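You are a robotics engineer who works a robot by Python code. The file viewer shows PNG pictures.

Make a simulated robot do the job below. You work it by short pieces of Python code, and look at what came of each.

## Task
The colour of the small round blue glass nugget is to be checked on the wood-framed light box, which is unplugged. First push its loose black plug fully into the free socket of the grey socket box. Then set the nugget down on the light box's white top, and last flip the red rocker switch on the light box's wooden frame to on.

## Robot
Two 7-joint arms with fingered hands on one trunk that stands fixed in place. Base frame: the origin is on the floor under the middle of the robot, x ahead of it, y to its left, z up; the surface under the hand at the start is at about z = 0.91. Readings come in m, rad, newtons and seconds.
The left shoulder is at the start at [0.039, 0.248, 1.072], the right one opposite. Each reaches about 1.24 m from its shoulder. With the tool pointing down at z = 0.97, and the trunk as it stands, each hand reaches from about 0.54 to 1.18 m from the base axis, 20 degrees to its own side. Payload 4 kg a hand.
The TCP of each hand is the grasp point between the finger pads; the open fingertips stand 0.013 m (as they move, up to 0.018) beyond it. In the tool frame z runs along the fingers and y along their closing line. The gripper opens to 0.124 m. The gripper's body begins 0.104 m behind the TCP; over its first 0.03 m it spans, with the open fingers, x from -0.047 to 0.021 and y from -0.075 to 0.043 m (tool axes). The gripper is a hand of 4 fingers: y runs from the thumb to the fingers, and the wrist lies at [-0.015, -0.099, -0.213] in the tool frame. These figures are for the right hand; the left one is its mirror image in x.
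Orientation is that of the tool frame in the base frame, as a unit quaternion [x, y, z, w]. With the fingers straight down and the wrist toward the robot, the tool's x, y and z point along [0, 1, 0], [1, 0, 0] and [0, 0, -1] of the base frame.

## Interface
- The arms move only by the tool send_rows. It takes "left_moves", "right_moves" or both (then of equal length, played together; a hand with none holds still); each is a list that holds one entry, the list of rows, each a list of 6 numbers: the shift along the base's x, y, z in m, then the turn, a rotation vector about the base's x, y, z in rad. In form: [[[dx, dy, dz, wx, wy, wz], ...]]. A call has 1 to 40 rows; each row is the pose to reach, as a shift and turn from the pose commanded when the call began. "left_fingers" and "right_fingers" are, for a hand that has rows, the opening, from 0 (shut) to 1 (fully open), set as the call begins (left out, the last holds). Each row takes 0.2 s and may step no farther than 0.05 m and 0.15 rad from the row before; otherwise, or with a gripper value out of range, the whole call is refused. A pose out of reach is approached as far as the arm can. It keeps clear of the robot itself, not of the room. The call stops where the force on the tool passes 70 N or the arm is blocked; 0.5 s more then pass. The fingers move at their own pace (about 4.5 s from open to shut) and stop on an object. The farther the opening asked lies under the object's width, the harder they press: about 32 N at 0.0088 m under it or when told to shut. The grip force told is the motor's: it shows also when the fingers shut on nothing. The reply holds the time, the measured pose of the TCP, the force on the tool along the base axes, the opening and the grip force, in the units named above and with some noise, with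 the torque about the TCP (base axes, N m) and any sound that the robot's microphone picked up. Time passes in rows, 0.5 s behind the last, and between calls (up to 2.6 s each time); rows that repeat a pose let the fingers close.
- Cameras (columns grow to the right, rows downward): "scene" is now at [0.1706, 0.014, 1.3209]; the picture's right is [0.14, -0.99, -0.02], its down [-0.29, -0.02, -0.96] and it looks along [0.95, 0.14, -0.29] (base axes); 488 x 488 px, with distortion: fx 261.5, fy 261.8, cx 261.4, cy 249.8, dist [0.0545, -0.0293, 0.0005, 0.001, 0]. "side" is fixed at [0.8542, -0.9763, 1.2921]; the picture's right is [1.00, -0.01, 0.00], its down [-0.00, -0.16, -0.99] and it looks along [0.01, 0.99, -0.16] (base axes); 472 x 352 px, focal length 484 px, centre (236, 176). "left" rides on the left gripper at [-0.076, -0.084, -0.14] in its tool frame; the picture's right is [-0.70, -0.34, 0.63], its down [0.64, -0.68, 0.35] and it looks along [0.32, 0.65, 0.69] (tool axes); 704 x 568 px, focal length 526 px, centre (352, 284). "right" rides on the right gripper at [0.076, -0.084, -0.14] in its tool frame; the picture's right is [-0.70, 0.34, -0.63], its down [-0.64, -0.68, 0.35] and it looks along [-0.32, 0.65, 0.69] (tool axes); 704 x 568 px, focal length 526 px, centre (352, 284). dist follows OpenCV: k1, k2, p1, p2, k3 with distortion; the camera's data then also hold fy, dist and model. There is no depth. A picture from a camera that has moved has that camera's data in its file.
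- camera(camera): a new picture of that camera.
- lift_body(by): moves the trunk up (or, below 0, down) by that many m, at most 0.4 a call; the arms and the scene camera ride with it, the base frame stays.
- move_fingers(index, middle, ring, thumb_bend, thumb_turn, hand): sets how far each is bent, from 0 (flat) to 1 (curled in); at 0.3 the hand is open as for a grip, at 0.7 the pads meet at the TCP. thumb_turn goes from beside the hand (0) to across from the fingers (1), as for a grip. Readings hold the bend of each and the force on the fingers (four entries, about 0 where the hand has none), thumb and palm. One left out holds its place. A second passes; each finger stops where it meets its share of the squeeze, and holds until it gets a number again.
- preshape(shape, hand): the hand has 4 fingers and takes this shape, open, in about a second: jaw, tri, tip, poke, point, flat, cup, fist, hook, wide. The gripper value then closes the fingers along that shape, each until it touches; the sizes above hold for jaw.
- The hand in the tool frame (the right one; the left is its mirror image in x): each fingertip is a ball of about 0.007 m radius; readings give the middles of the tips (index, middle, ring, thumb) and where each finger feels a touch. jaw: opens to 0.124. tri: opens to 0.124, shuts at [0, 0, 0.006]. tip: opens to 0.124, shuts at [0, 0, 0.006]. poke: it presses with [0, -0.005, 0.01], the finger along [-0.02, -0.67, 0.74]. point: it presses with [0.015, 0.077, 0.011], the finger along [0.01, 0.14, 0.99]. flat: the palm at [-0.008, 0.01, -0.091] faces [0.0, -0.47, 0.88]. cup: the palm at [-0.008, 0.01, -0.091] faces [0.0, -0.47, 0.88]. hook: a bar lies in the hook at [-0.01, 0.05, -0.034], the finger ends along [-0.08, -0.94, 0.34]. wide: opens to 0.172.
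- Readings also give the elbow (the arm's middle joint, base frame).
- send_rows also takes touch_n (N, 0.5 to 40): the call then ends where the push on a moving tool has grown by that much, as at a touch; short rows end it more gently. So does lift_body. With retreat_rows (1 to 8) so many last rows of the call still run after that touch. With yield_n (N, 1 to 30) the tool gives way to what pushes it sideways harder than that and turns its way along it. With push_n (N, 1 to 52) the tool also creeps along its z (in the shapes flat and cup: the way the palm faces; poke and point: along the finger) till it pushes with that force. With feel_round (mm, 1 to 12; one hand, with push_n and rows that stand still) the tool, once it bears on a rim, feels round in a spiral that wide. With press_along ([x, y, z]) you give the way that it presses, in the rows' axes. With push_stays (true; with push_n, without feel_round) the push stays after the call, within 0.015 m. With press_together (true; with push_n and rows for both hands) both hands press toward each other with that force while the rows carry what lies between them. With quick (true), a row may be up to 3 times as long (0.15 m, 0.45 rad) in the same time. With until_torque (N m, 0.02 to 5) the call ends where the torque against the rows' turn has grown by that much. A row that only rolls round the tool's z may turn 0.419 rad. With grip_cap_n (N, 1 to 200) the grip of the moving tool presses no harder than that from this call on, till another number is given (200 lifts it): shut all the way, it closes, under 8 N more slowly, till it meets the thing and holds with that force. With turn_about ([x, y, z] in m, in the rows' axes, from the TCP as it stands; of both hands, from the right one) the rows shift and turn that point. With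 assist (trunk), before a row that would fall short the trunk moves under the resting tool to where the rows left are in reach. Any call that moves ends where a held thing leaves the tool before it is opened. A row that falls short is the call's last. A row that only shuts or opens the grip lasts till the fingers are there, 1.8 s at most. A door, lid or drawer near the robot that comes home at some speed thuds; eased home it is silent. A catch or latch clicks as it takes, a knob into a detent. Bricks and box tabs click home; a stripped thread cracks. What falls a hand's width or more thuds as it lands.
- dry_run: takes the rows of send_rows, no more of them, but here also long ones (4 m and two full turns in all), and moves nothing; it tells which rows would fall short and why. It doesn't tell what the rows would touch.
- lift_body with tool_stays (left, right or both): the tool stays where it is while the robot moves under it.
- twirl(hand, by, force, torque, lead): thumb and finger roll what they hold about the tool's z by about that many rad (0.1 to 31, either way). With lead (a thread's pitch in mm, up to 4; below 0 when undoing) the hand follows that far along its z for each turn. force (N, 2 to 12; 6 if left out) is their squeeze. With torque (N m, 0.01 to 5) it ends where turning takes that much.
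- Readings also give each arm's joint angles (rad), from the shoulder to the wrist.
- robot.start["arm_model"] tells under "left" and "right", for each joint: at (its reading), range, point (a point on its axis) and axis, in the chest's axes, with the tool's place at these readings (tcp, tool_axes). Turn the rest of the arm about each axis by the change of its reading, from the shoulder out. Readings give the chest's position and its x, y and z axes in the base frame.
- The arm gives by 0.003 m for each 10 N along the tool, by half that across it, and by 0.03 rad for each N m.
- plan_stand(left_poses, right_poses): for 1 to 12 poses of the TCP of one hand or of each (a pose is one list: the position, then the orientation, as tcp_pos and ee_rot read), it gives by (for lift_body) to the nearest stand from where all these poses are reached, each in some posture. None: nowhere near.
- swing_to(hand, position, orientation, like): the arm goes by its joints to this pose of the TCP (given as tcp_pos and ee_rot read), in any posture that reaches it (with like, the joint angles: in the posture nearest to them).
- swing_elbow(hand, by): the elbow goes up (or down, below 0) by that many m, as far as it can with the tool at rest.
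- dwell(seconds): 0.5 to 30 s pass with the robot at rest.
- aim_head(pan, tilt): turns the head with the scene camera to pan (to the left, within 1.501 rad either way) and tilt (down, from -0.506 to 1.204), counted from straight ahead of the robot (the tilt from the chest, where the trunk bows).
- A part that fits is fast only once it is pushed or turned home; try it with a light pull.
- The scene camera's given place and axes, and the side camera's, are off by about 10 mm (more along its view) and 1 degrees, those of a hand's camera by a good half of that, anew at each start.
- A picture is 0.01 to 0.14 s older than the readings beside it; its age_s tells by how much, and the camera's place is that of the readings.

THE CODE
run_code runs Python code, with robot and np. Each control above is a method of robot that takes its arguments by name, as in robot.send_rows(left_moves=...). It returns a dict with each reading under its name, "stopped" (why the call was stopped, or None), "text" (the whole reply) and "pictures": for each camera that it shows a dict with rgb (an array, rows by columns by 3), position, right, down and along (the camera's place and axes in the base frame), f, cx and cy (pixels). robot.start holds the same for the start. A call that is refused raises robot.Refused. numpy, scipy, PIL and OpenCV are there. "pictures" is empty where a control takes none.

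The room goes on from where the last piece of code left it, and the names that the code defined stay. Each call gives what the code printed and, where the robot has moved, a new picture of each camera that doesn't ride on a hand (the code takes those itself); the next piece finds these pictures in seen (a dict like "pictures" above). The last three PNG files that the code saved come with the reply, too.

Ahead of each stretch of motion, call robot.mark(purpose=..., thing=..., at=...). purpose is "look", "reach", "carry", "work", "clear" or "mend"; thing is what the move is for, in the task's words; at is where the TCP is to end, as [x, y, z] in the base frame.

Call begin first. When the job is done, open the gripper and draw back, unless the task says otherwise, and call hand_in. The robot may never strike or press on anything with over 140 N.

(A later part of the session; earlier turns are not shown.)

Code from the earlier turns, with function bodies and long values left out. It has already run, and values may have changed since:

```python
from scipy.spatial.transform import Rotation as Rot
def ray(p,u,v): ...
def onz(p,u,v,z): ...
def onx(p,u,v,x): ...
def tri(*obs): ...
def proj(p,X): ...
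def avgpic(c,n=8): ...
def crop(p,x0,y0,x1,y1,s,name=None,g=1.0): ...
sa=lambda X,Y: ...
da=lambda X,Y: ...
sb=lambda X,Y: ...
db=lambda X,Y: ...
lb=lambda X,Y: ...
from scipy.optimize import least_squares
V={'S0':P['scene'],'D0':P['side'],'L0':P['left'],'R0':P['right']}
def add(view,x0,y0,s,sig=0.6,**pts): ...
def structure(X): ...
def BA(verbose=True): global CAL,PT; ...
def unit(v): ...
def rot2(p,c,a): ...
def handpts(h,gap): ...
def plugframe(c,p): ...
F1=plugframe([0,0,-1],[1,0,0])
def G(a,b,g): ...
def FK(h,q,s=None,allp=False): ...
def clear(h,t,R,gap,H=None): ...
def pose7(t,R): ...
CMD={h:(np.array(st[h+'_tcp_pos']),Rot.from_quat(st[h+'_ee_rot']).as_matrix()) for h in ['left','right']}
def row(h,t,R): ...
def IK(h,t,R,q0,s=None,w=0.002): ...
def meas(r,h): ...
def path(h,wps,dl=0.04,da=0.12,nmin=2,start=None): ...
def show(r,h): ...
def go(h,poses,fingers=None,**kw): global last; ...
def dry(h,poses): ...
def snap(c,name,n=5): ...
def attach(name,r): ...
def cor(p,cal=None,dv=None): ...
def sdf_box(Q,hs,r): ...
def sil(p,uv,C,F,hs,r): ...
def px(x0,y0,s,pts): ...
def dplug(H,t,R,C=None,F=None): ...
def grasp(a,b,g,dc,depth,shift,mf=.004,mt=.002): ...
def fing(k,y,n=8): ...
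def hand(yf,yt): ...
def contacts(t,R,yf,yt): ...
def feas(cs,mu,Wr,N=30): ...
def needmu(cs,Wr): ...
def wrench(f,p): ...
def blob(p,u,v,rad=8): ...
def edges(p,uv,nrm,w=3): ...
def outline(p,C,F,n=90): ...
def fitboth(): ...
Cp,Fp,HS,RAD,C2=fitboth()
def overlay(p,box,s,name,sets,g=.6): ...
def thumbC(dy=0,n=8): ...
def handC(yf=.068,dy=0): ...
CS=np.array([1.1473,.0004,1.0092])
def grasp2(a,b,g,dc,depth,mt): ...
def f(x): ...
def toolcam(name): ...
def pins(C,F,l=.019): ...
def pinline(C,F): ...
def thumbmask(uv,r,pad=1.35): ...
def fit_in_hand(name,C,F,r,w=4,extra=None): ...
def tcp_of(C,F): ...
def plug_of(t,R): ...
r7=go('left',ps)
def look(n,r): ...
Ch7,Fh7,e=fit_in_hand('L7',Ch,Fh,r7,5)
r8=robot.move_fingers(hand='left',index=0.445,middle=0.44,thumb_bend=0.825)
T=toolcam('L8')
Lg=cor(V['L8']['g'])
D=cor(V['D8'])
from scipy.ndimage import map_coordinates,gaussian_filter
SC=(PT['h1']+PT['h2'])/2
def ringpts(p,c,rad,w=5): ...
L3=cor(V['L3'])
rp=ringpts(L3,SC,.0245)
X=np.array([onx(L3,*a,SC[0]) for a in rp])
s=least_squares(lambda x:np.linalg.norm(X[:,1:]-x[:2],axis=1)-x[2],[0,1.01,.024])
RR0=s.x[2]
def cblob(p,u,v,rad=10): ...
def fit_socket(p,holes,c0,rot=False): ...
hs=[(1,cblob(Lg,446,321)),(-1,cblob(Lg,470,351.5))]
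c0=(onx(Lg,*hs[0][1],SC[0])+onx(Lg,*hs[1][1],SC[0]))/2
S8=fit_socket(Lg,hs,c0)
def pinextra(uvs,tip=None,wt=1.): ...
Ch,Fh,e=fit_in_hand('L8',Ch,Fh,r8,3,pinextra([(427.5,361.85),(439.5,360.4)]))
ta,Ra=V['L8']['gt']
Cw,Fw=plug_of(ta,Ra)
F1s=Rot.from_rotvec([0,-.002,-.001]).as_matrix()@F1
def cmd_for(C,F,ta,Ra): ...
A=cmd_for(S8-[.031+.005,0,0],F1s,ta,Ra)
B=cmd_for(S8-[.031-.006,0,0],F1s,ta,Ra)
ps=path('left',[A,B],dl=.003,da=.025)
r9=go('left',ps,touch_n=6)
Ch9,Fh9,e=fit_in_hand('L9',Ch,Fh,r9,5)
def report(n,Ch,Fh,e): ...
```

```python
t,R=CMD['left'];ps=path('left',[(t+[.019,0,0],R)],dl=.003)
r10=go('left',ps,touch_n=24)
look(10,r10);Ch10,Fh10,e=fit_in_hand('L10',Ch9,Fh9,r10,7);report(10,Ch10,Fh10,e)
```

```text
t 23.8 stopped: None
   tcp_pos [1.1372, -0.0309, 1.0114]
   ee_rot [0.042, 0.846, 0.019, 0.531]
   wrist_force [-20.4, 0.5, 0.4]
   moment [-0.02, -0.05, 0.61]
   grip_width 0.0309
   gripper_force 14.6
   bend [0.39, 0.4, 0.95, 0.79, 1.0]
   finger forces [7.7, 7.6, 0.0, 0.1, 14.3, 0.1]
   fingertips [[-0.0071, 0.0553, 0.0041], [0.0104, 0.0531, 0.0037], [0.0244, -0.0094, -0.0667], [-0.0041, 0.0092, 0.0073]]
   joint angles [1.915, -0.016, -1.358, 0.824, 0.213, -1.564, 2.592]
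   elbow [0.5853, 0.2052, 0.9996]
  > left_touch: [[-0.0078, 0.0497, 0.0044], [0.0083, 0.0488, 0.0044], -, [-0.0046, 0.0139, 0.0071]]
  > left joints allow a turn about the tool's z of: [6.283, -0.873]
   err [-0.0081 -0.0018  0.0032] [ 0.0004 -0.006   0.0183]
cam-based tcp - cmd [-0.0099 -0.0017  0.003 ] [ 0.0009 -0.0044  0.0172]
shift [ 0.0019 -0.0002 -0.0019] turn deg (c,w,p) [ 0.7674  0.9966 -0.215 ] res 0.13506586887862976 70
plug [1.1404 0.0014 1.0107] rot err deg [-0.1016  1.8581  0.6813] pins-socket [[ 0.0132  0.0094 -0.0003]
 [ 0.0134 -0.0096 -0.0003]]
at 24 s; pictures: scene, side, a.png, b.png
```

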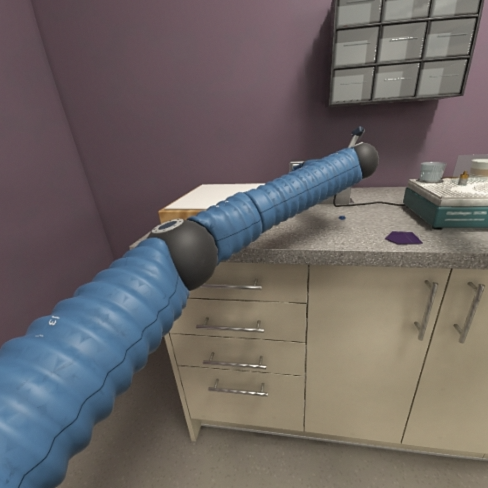

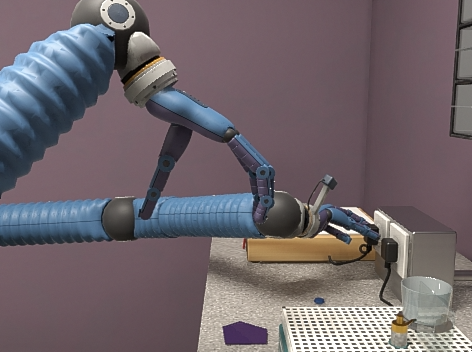

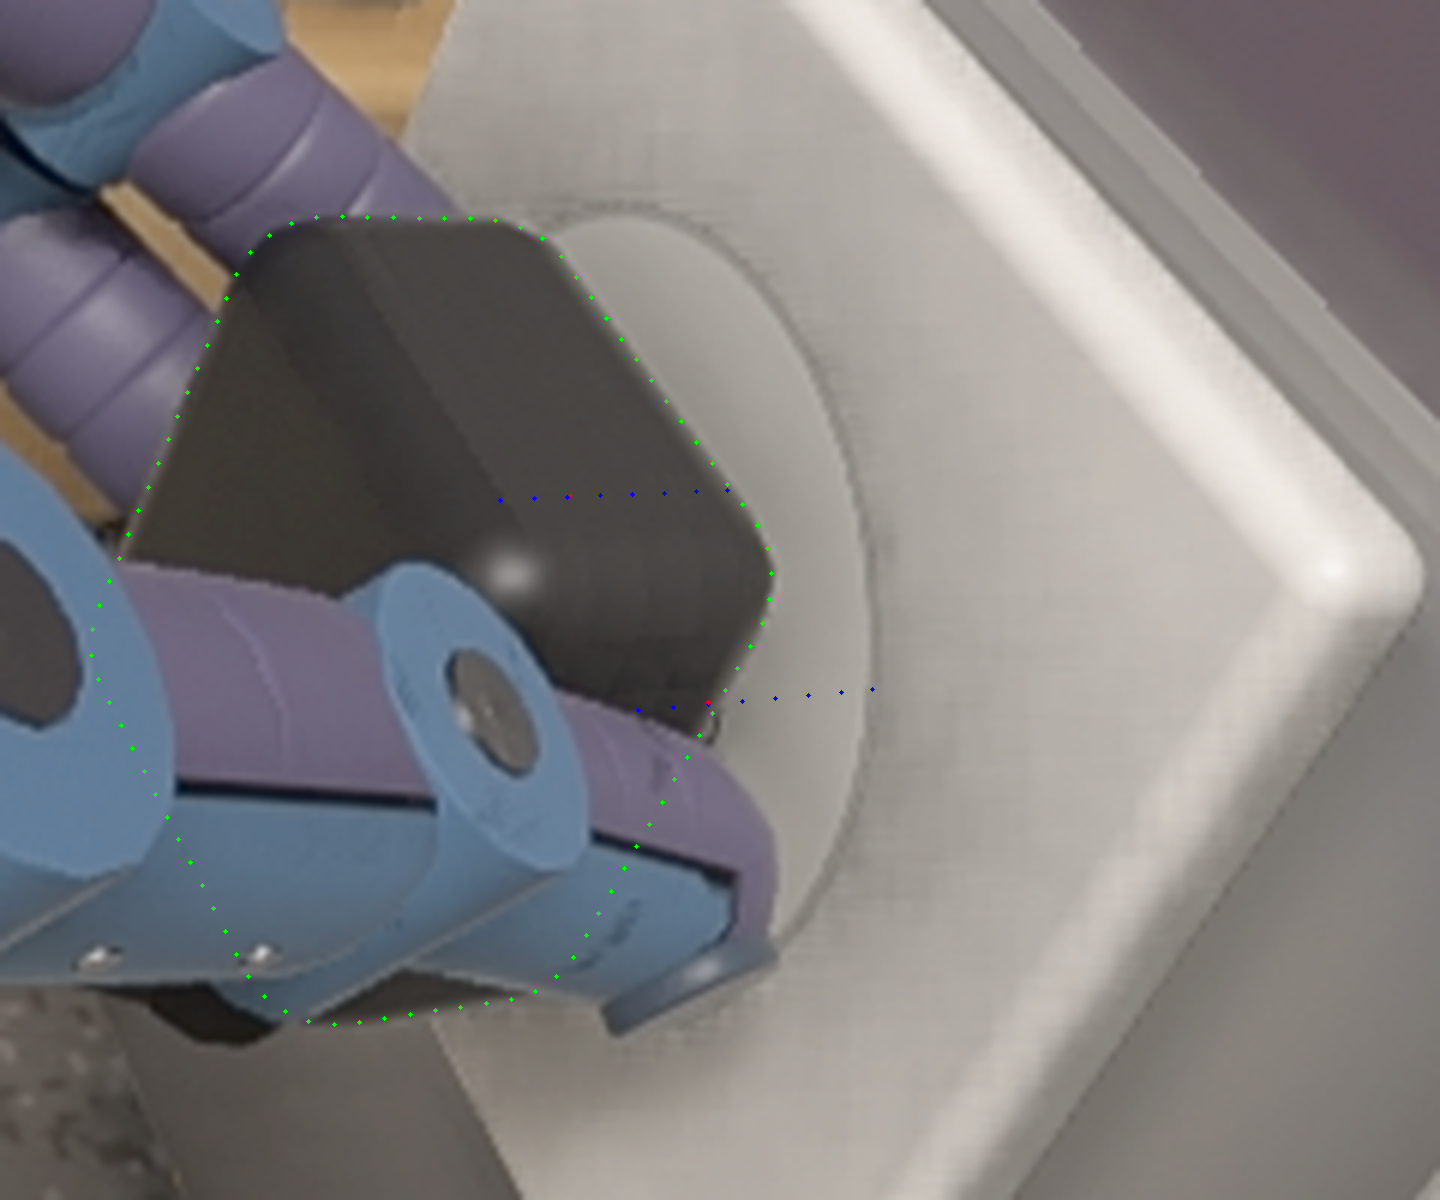

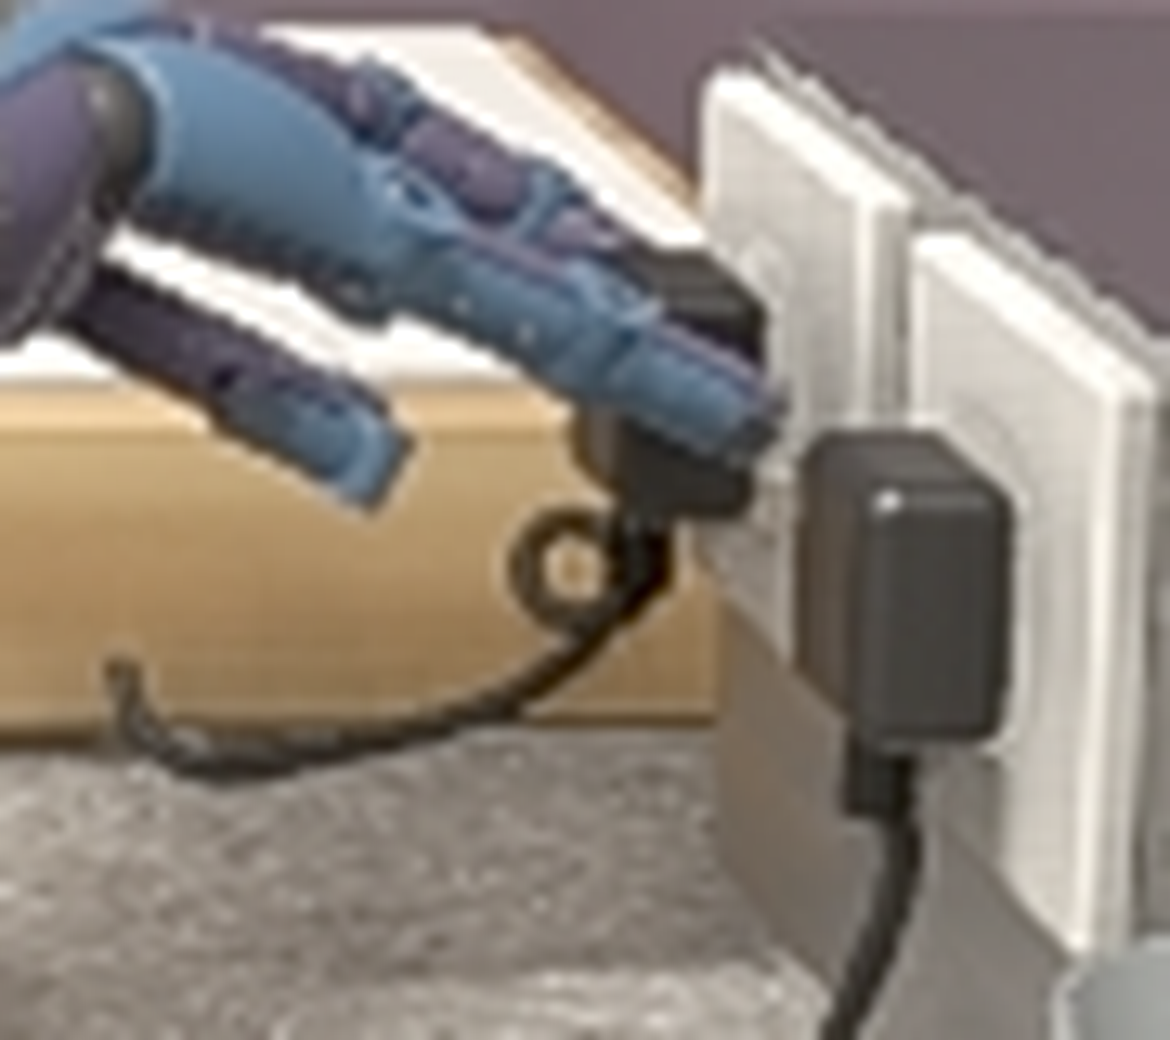

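```python
t,R=CMD['left'];ps=path('left',[(t+[.010,0,-.0005],R)],dl=.0025);dry('left',ps)
r11=go('left',ps,touch_n=16)
look(11,r11);Ch11,Fh11,e=fit_in_hand('L11',Ch10,Fh10,r11,8);report(11,Ch11,Fh11,e)
for n in [10,11]: fit_socket(cor(V['L%d'%n]['g']),[],S8)
```

```text
7 every row is in reach
t 25.6 stopped: None
   tcp_pos [1.1429, -0.0301, 1.0117]
   ee_rot [0.035, 0.846, 0.025, 0.532]
   wrist_force [-32.3, 1.1, -1.1]
   moment [-0.11, -0.1, 0.84]
   grip_width 0.0315
   gripper_force 23.2
   bend [0.39, 0.4, 0.95, 0.8, 1.0]
   finger forces [17.0, 7.7, 0.1, 0.1, 21.4, 0.0]
   fingertips [[-0.0051, 0.0541, 0.0035], [0.0099, 0.0544, 0.0039], [0.0244, -0.0094, -0.0667], [-0.0041, 0.0092, 0.0073]]
   joint angles [1.946, -0.037, -1.431, 0.768, 0.279, -1.541, 2.623]
   elbow [0.5823, 0.1915, 1.0148]
  > left_touch: [[-0.0074, 0.0546, 0.0077], [0.0096, 0.0489, 0.0045], -, [-0.0052, 0.0094, 0.011]]
  > left joints allow a turn about the tool's z of: [4.363, -0.873]
   err [-0.0124 -0.001   0.004 ] [ 0.003  -0.0085  0.0365]
cam-based tcp - cmd [-0.0126 -0.0021  0.0047] [ 0.0024 -0.008   0.034 ]
shift [ 0.0031  0.0003 -0.0042] turn deg (c,w,p) [-1.6074  2.7668  0.3536] res 0.1492751769161173 35
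plug [1.142  0.0016 1.011 ] rot err deg [0.307  4.4222 3.2477] pins-socket [[ 0.0142  0.011  -0.0013]
 [ 0.0152 -0.008  -0.0015]]
socket 25 [1.155  0.0002 1.0117] [ 0. -0.  0.] 0.19734835885678714
socket 13 [ 1.1546 -0.0013  1.0132] [-0.  0.  0.] 0.08157200773669208
at 26 s; pictures: scene, side, a.png, b.png
```

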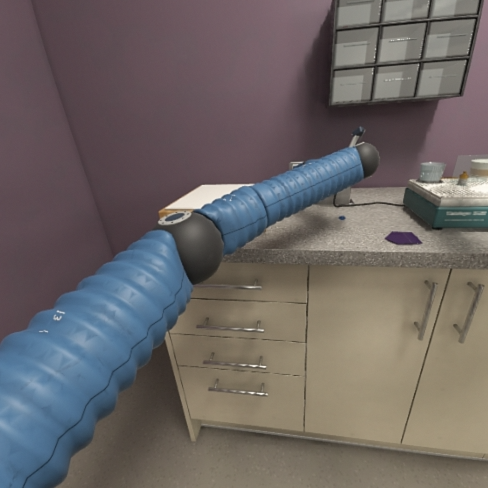

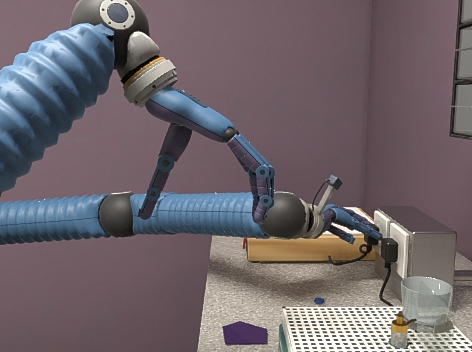

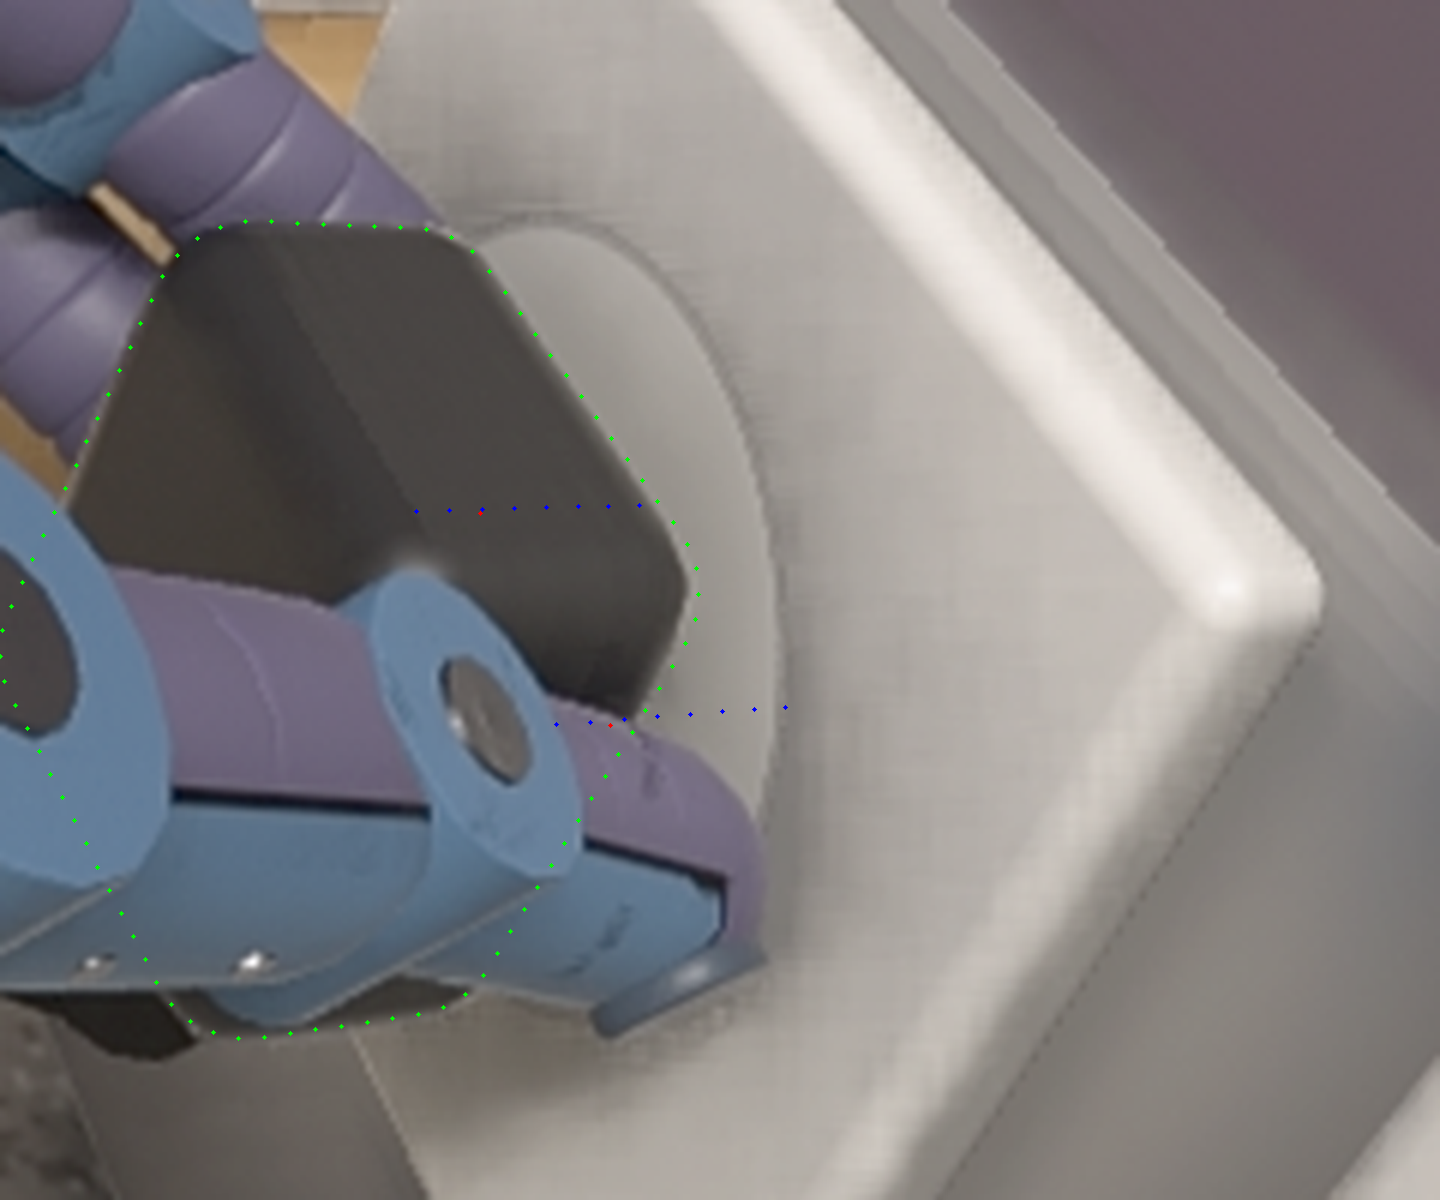

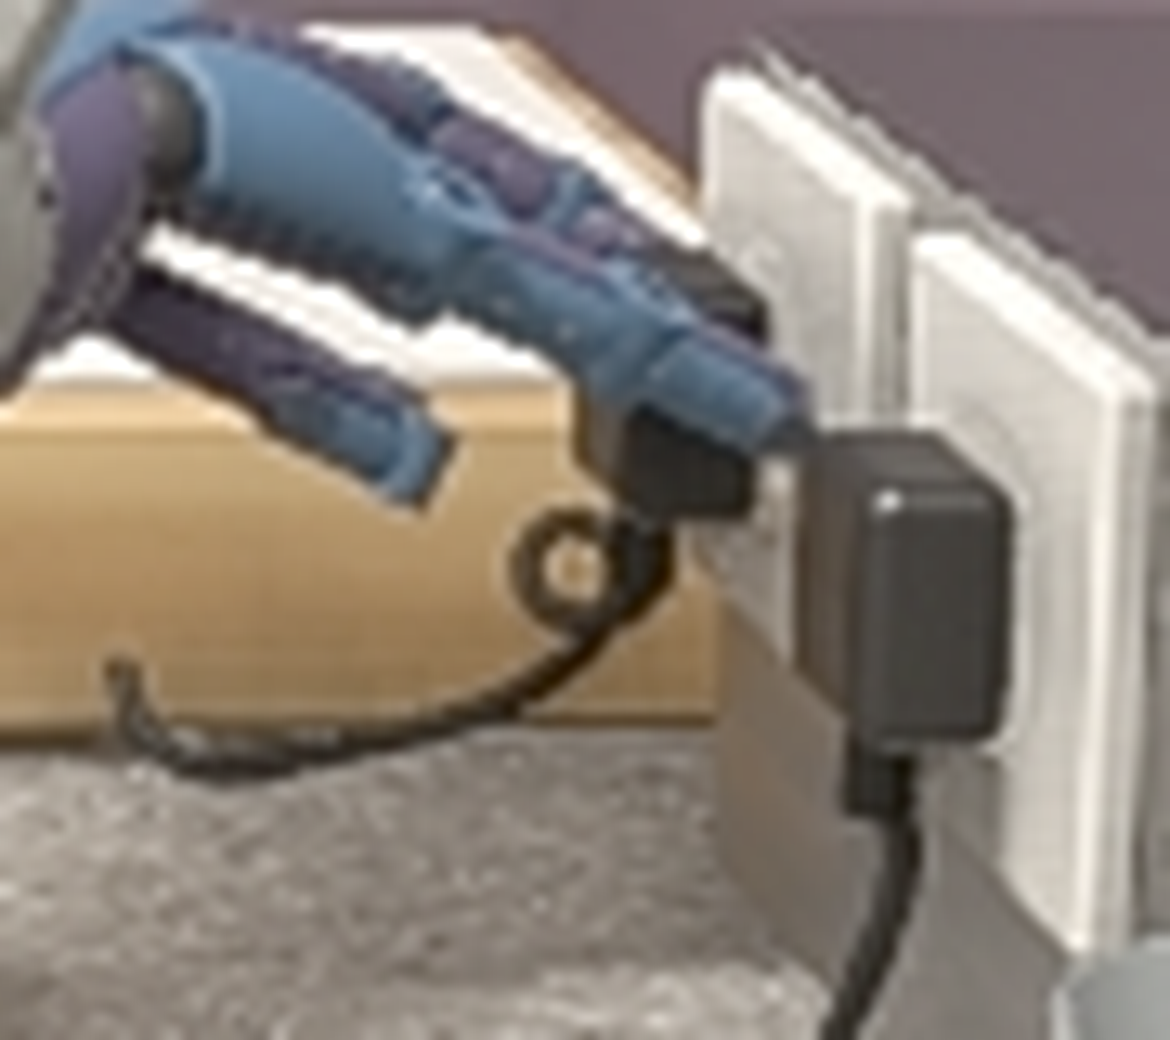

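```python
a=np.radians(10);zt=np.array([np.cos(a),0,-np.sin(a)]);Rp=np.stack([np.cross([0,1,0],zt),[0,1,0],zt],1)
back=np.array([1.1295,0.0015,1.009])
robot.mark(purpose='work',thing='loose black plug',at=[1.122,0.0015,1.010])
t,R=CMD['left']
r12=go('left',path('left',[(t-[.012,0,0],R)],dl=.008))
r12=robot.move_fingers(hand='left',index=0.34,middle=0.34,thumb_bend=0.745);show(r12,'left')
t,R=CMD['left']
if max(r12['left_finger forces'])<3:
    r13=go('left',path('left',[(t+[-.036,0,.003],R)],dl=.015))
    look(13,r13)
    crop(V['L13'],200,150,704,568,3,'a.png',.7);crop(V['D13'],320,205,410,285,13,'b.png',.7)
tp=back-[.012+.012,0,-.001]
ps=path('left',[(tp,Rp)],dl=.008,da=.05);dry('left',ps+[(tp+[.04,0,0],Rp)])
```

```text
t 26.7 stopped: None
   tcp_pos [1.1397, -0.0293, 1.0101]
   ee_rot [0.045, 0.847, 0.021, 0.529]
   wrist_force [-5.2, -0.2, 1.7]
   moment [0.11, -0.08, 0.2]
   grip_width 0.0315
   gripper_force 13.2
   bend [0.39, 0.41, 0.95, 0.8, 1.0]
   finger forces [9.1, 5.8, 0.1, 0.0, 12.0, 0.0]
   fingertips [[-0.0082, 0.0549, 0.0032], [0.0096, 0.0537, 0.0037], [0.0244, -0.0094, -0.0667], [-0.0067, 0.0087, 0.0072]]
   joint angles [1.943, -0.01, -1.426, 0.819, 0.278, -1.548, 2.613]
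   elbow [0.5838, 0.2058, 1.0126]
  > left_touch: [[-0.0083, 0.0537, 0.0065], [0.0091, 0.048, 0.0044], -, [-0.005, 0.0132, 0.0058]]
  > left joints allow a turn about the tool's z of: [6.283, -0.873]
   err [-0.0036 -0.0002  0.0024] [ 0.0071 -0.0016  0.0155]
t 28.0 stopped: None
   tcp_pos [1.1412, -0.0245, 1.0103]
   ee_rot [0.046, 0.847, 0.018, 0.529]
   wrist_force [-1.5, 6.1, 4.0]
   moment [0.12, -0.09, 0.21]
   grip_width 0.053
   gripper_force 4.1
   bend [0.32, 0.34, 0.95, 0.81, 1.0]
   finger forces [7.5, 0.0, 0.1, 0.1, 0.7, 0.0]
   fingertips [[-0.0078, 0.0658, 0.0044], [0.0102, 0.0632, 0.0034], [0.0244, -0.0094, -0.0667], [-0.0036, -0.0011, 0.0083]]
   joint angles [1.943, -0.005, -1.424, 0.822, 0.279, -1.543, 2.611]
   elbow [0.5843, 0.2091, 1.012]
  > left_touch: [[-0.0116, 0.0695, 0.0114], -, -, [-0.0062, 0.0077, -0.0153]]
10 every row is in reach
at 28 s; pictures: scene, side
```

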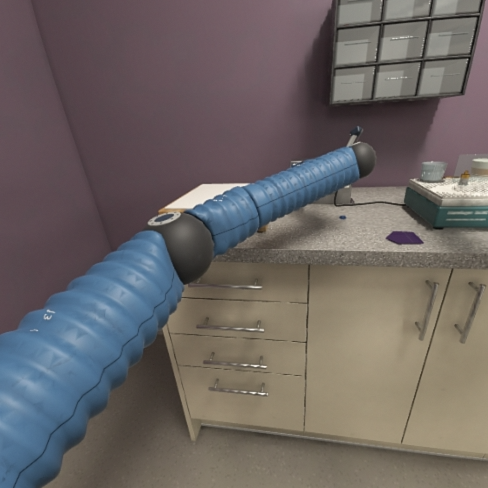

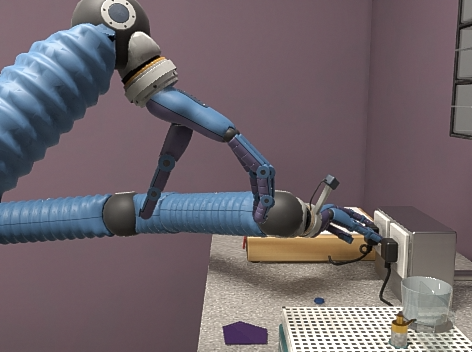

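```python
t,R=CMD['left']
r13=go('left',path('left',[(t+[-.038,0,.003],R)],dl=.012))
look(13,r13)
crop(V['L13'],200,150,704,568,3,'a.png',.7);crop(V['D13'],320,205,410,285,13,'b.png',.7)
```

```text
t 29.8 stopped: None
   tcp_pos [1.1031, -0.0284, 1.01]
   ee_rot [0.05, 0.848, 0.016, 0.527]
   wrist_force [-0.9, 0.1, 0.5]
   moment [0.0, -0.04, 0.02]
   grip_width 0.0369
   gripper_force 0.1
   bend [0.4, 0.34, 0.95, 0.74, 1.0]
   finger forces [0.0, 0.1, 0.0, 0.0, 0.1, 0.0]
   fingertips [[-0.0071, 0.0526, 0.006], [0.0091, 0.0629, 0.0054], [0.0244, -0.0094, -0.0667], [-0.0044, 0.0012, 0.007]]
   joint angles [1.941, 0.065, -1.428, 1.007, 0.293, -1.649, 2.639]
   elbow [0.5882, 0.248, 1.0125]
  > left joints allow a turn about the tool's z of: [6.283, -1.222]
   err [-0.0022  0.0007 -0.0007] [0.0041 0.0034 0.0019]
cam-based tcp - cmd [-0.0025 -0.0003  0.0014] [ 0.0021 -0.      0.0014]
at 30 s; pictures: scene, side, a.png, b.png
```

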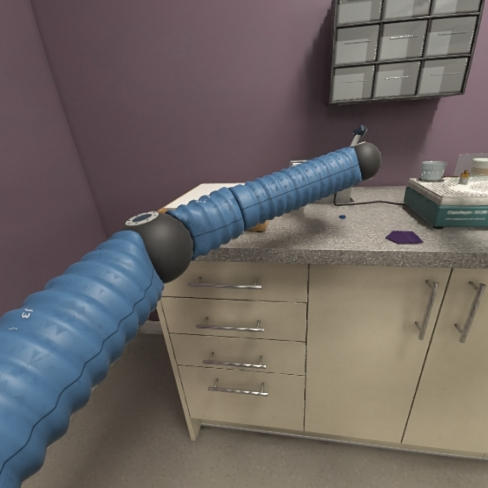

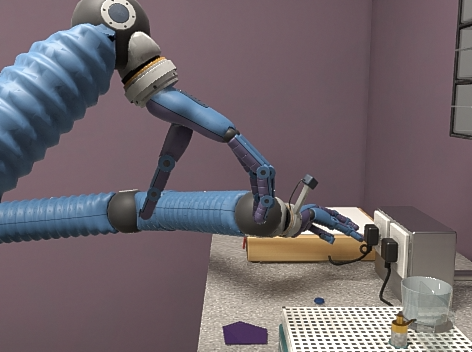

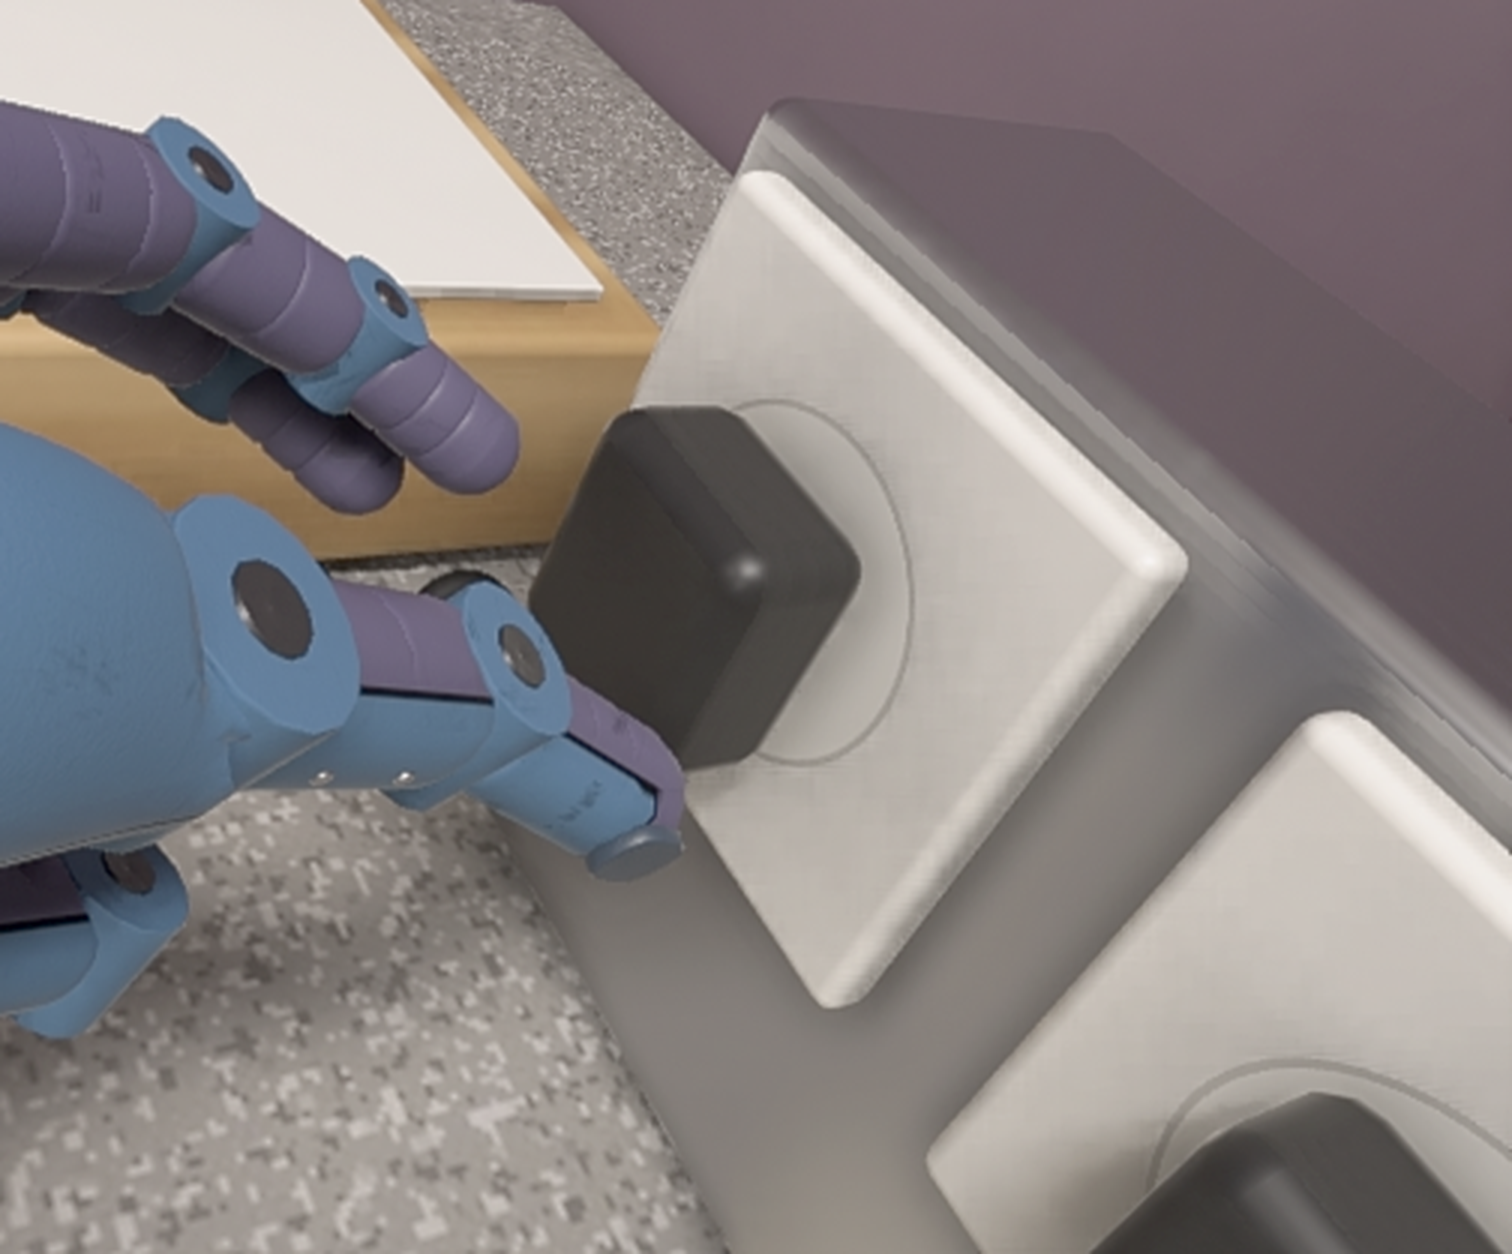

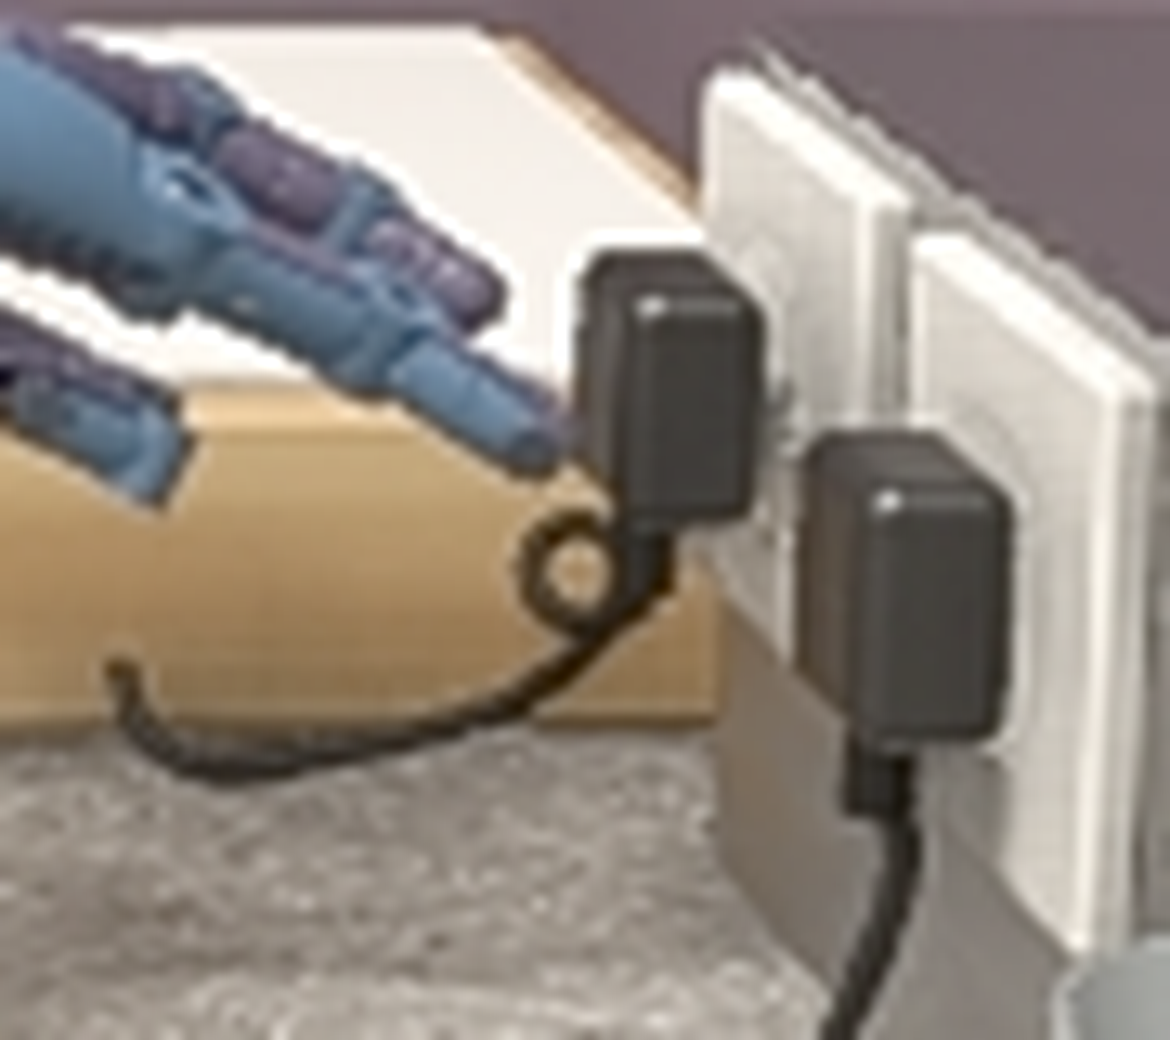

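```python
def fit_world(n,C,F,r,mask=None):
    p=cor(V['L%s'%n]['g']);S_=fit_socket(p,[],S8);Ci=C
    for it,ww in enumerate([7,4,2.5]):
        o,nr=outline(p,C,F,140);e,ok=edges(p,o,nr,ww)
        ok&=~(thumbmask(o,r) if mask is None else mask(o))
        rp=ringpts(p,S_,RR0,4)
        def un(x): return S8+x[:3],S8+x[:3]-[.012+x[3],0,0],Rot.from_rotvec(x[4:]).as_matrix()@F1s
        def f(x):
            s_,c,ff=un(x)
            return np.r_[sil(p,e[ok],c,ff,HS,RAD),[(np.linalg.norm(onx(p,*a,s_[0])-s_)-RR0)/.0003 for a in rp],x[4:]/.05,x[:3]/.004]
        s=least_squares(f,np.r_[S_-S8,S8[0]-.012-Ci[0],0,0,0],x_scale=[.001]*4+[.03]*3,jac='3-point',loss='cauchy',f_scale=[2,1,.5][it]);S_,C,F=un(s.x)
    print('socket',S_,'gap mm',s.x[3]*1000,'tilt',np.degrees(s.x[4:]),'res',np.median(np.abs(s.fun)),ok.sum(),len(rp))
    return S_,C,F
S13,C13,F13=fit_world(13,S8-[.017,0,0],F1s,r13)
back=C13-[.012,0,0];print(back)
tp=back+[.002,.0003,-.001]-[.012+.010,0,0]
ps=path('left',[(tp,Rp)],dl=.008,da=.045);ps.append(ps[-1]);print(tp,len(ps))
r14=go('left',ps,fingers=0.0)
look(14,r14);crop(V['L14'],200,150,704,568,3,'a.png',.7);crop(V['D14'],100,150,420,310,4,'b.png',.7)
t,R=V['L14']['gt'];print(np.array(r14['left_fingertips'])@R.T+t-back)
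```

```text
socket 40 [1.1568 0.002  1.0116] [ 0. -0. -0.] 0.09770151199493361
socket [1.157  0.0022 1.0115] gap mm 4.110235132288947 tilt [-0.1978  0.8309 -1.1632] res 0.22244808016842066 99 40
[1.1289 0.0022 1.0115]
[1.1089 0.0025 1.0105] 10
t 32.3 stopped: None
   tcp_pos [1.1078, 0.003, 1.0122]
   ee_rot [-0.001, 0.767, 0.001, 0.642]
   wrist_force [-0.3, -0.5, -1.0]
   moment [-0.02, 0.0, -0.02]
   grip_width 0.009
   gripper_force 0.0
   bend [0.63, 0.59, 0.95, 0.7, 1.0]
   finger forces [0.0, 0.0, 0.0, 0.0, 0.1, 0.1]
   fingertips [[-0.0091, 0.0174, 0.0047], [0.0088, 0.0243, 0.0052], [0.0244, -0.0094, -0.0667], [-0.0003, -0.0031, 0.0054]]
   joint angles [1.868, 0.124, -1.407, 1.093, 0.063, -1.639, 2.896]
   elbow [0.5871, 0.2805, 0.9691]
  > left joints allow a turn about the tool's z of: [6.283, -1.047]
   err [-0.0011  0.0005  0.0017] [0.0002 0.0024 0.0028]
cam-based tcp - cmd [-0.0018 -0.0008  0.0015] [ 0.0014 -0.0002 -0.0002]
[[-0.0156  0.0169  0.0086]
 [-0.0182  0.0238 -0.0091]
 [-0.0917 -0.0098 -0.012 ]
 [-0.0164 -0.0036 -0.0002]]
at 33 s; pictures: scene, side, a.png, b.png
```

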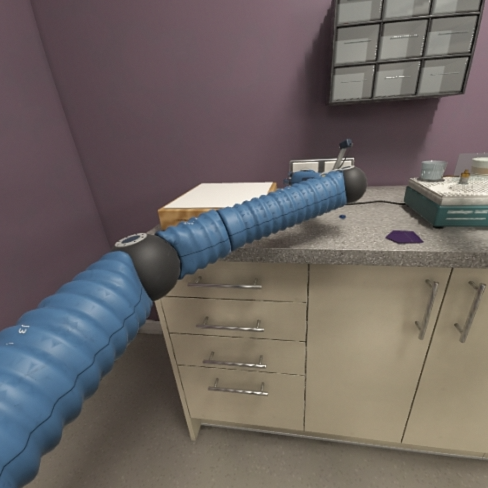

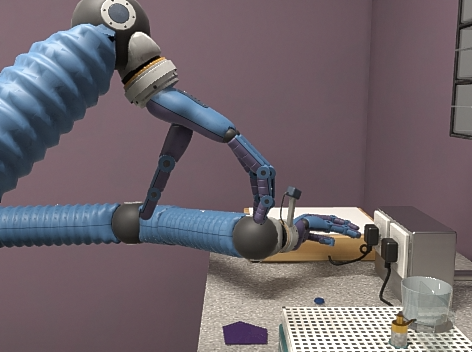

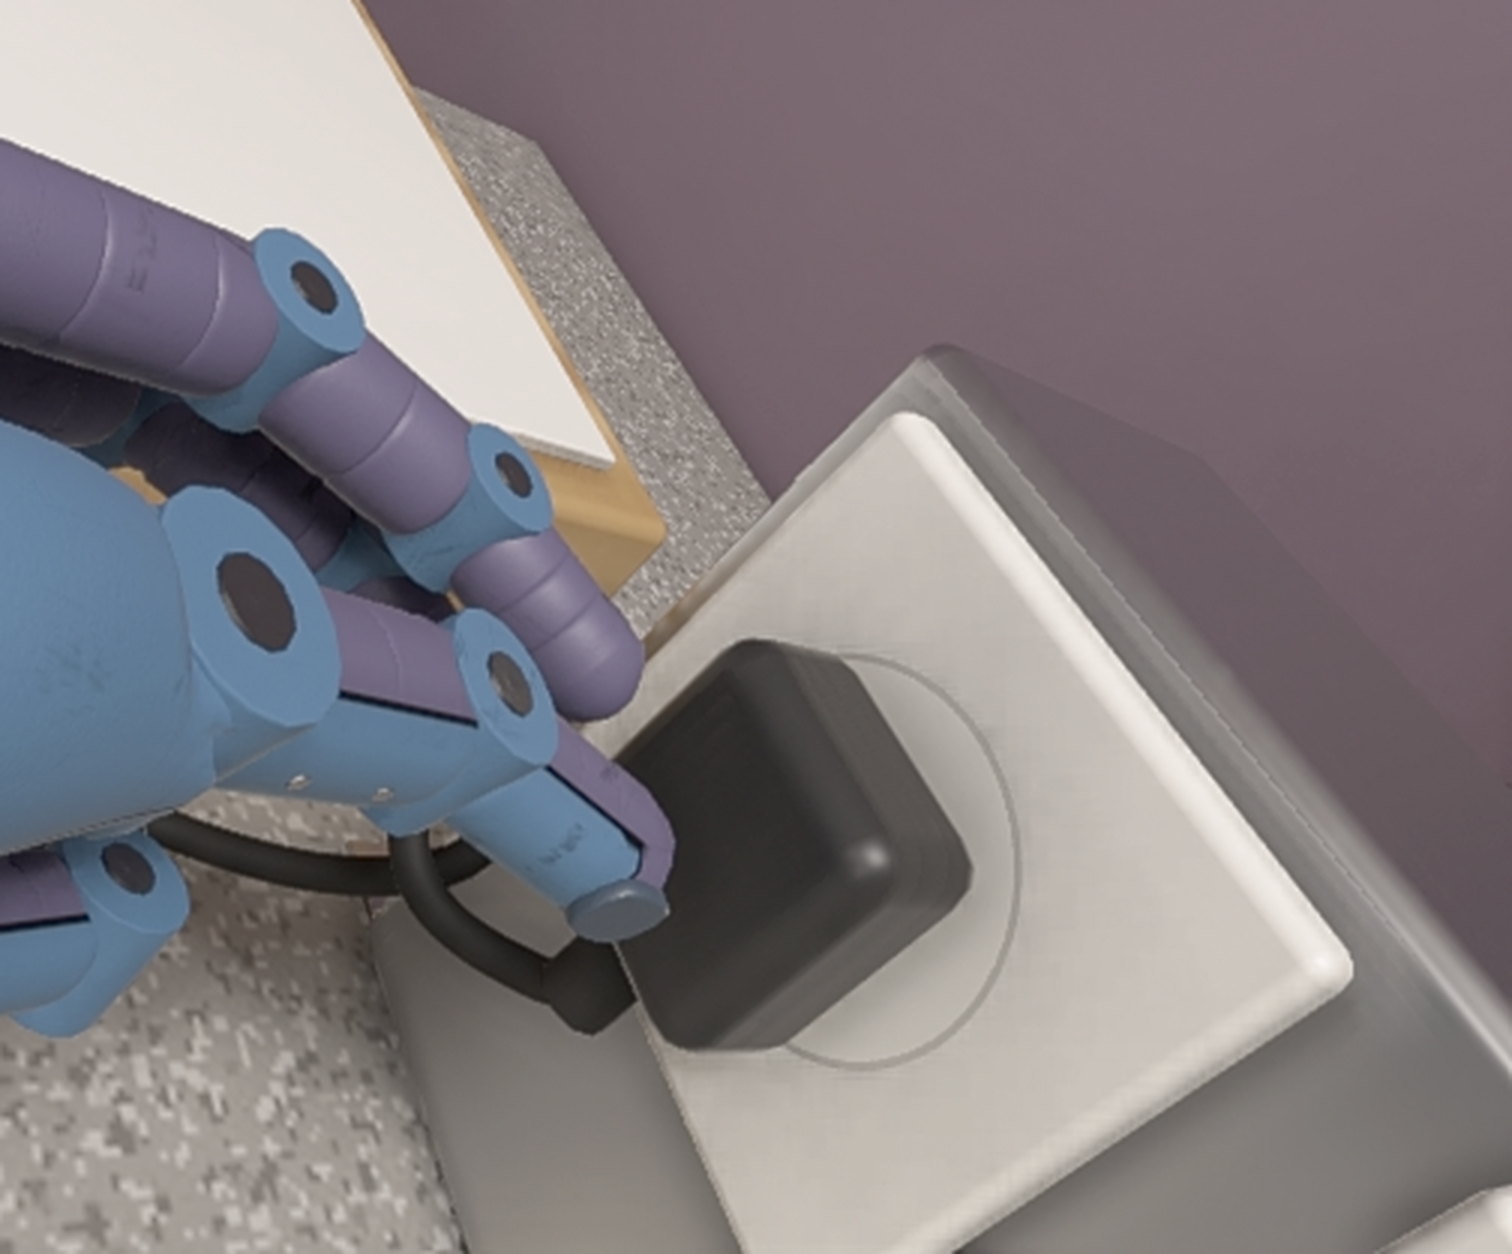

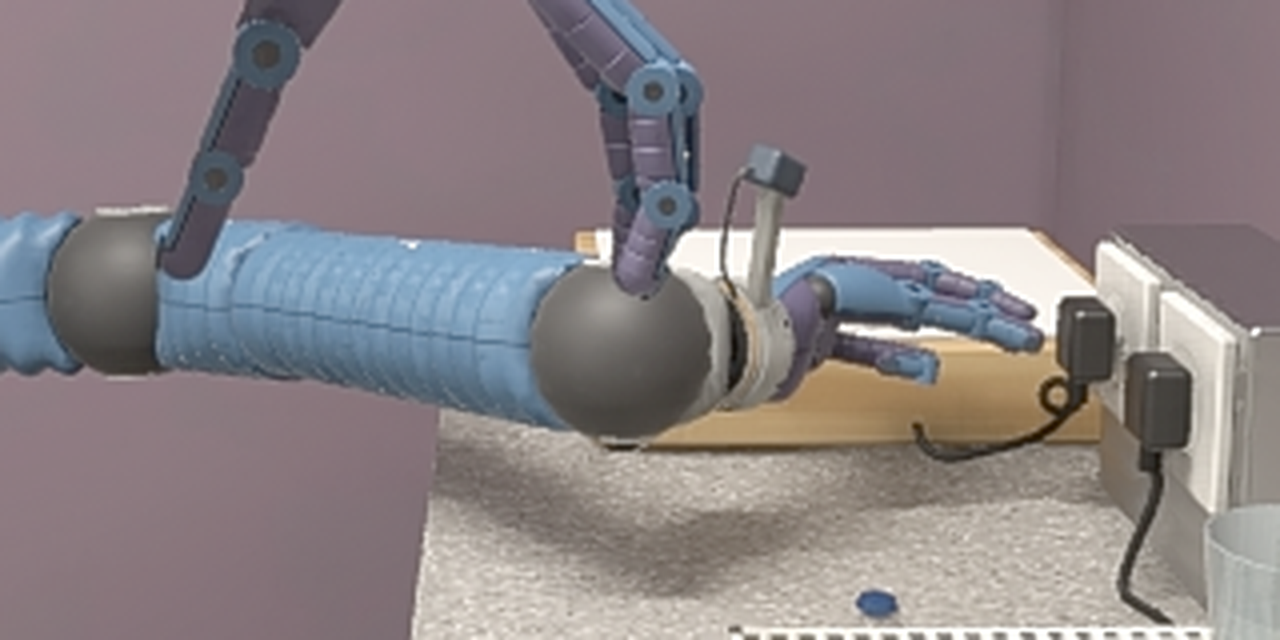

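```python
print(robot.dry_run(left_moves=[[[0]*6]])['text'],back)
snap('left','tmp',2);crop(V['tmp'],250,250,650,568,3,'a.png',.7)
```

```text
every row is in reach
left fingertips at the last pose, as now bent (base frame): [[1.114, 0.018, 1.02], [1.111, 0.023, 1.002], [1.037, -0.008, 1.0], [1.113, 0.0, 1.011]] [1.1289 0.0022 1.0115]
at 33 s; pictures: scene, side, a.png
```

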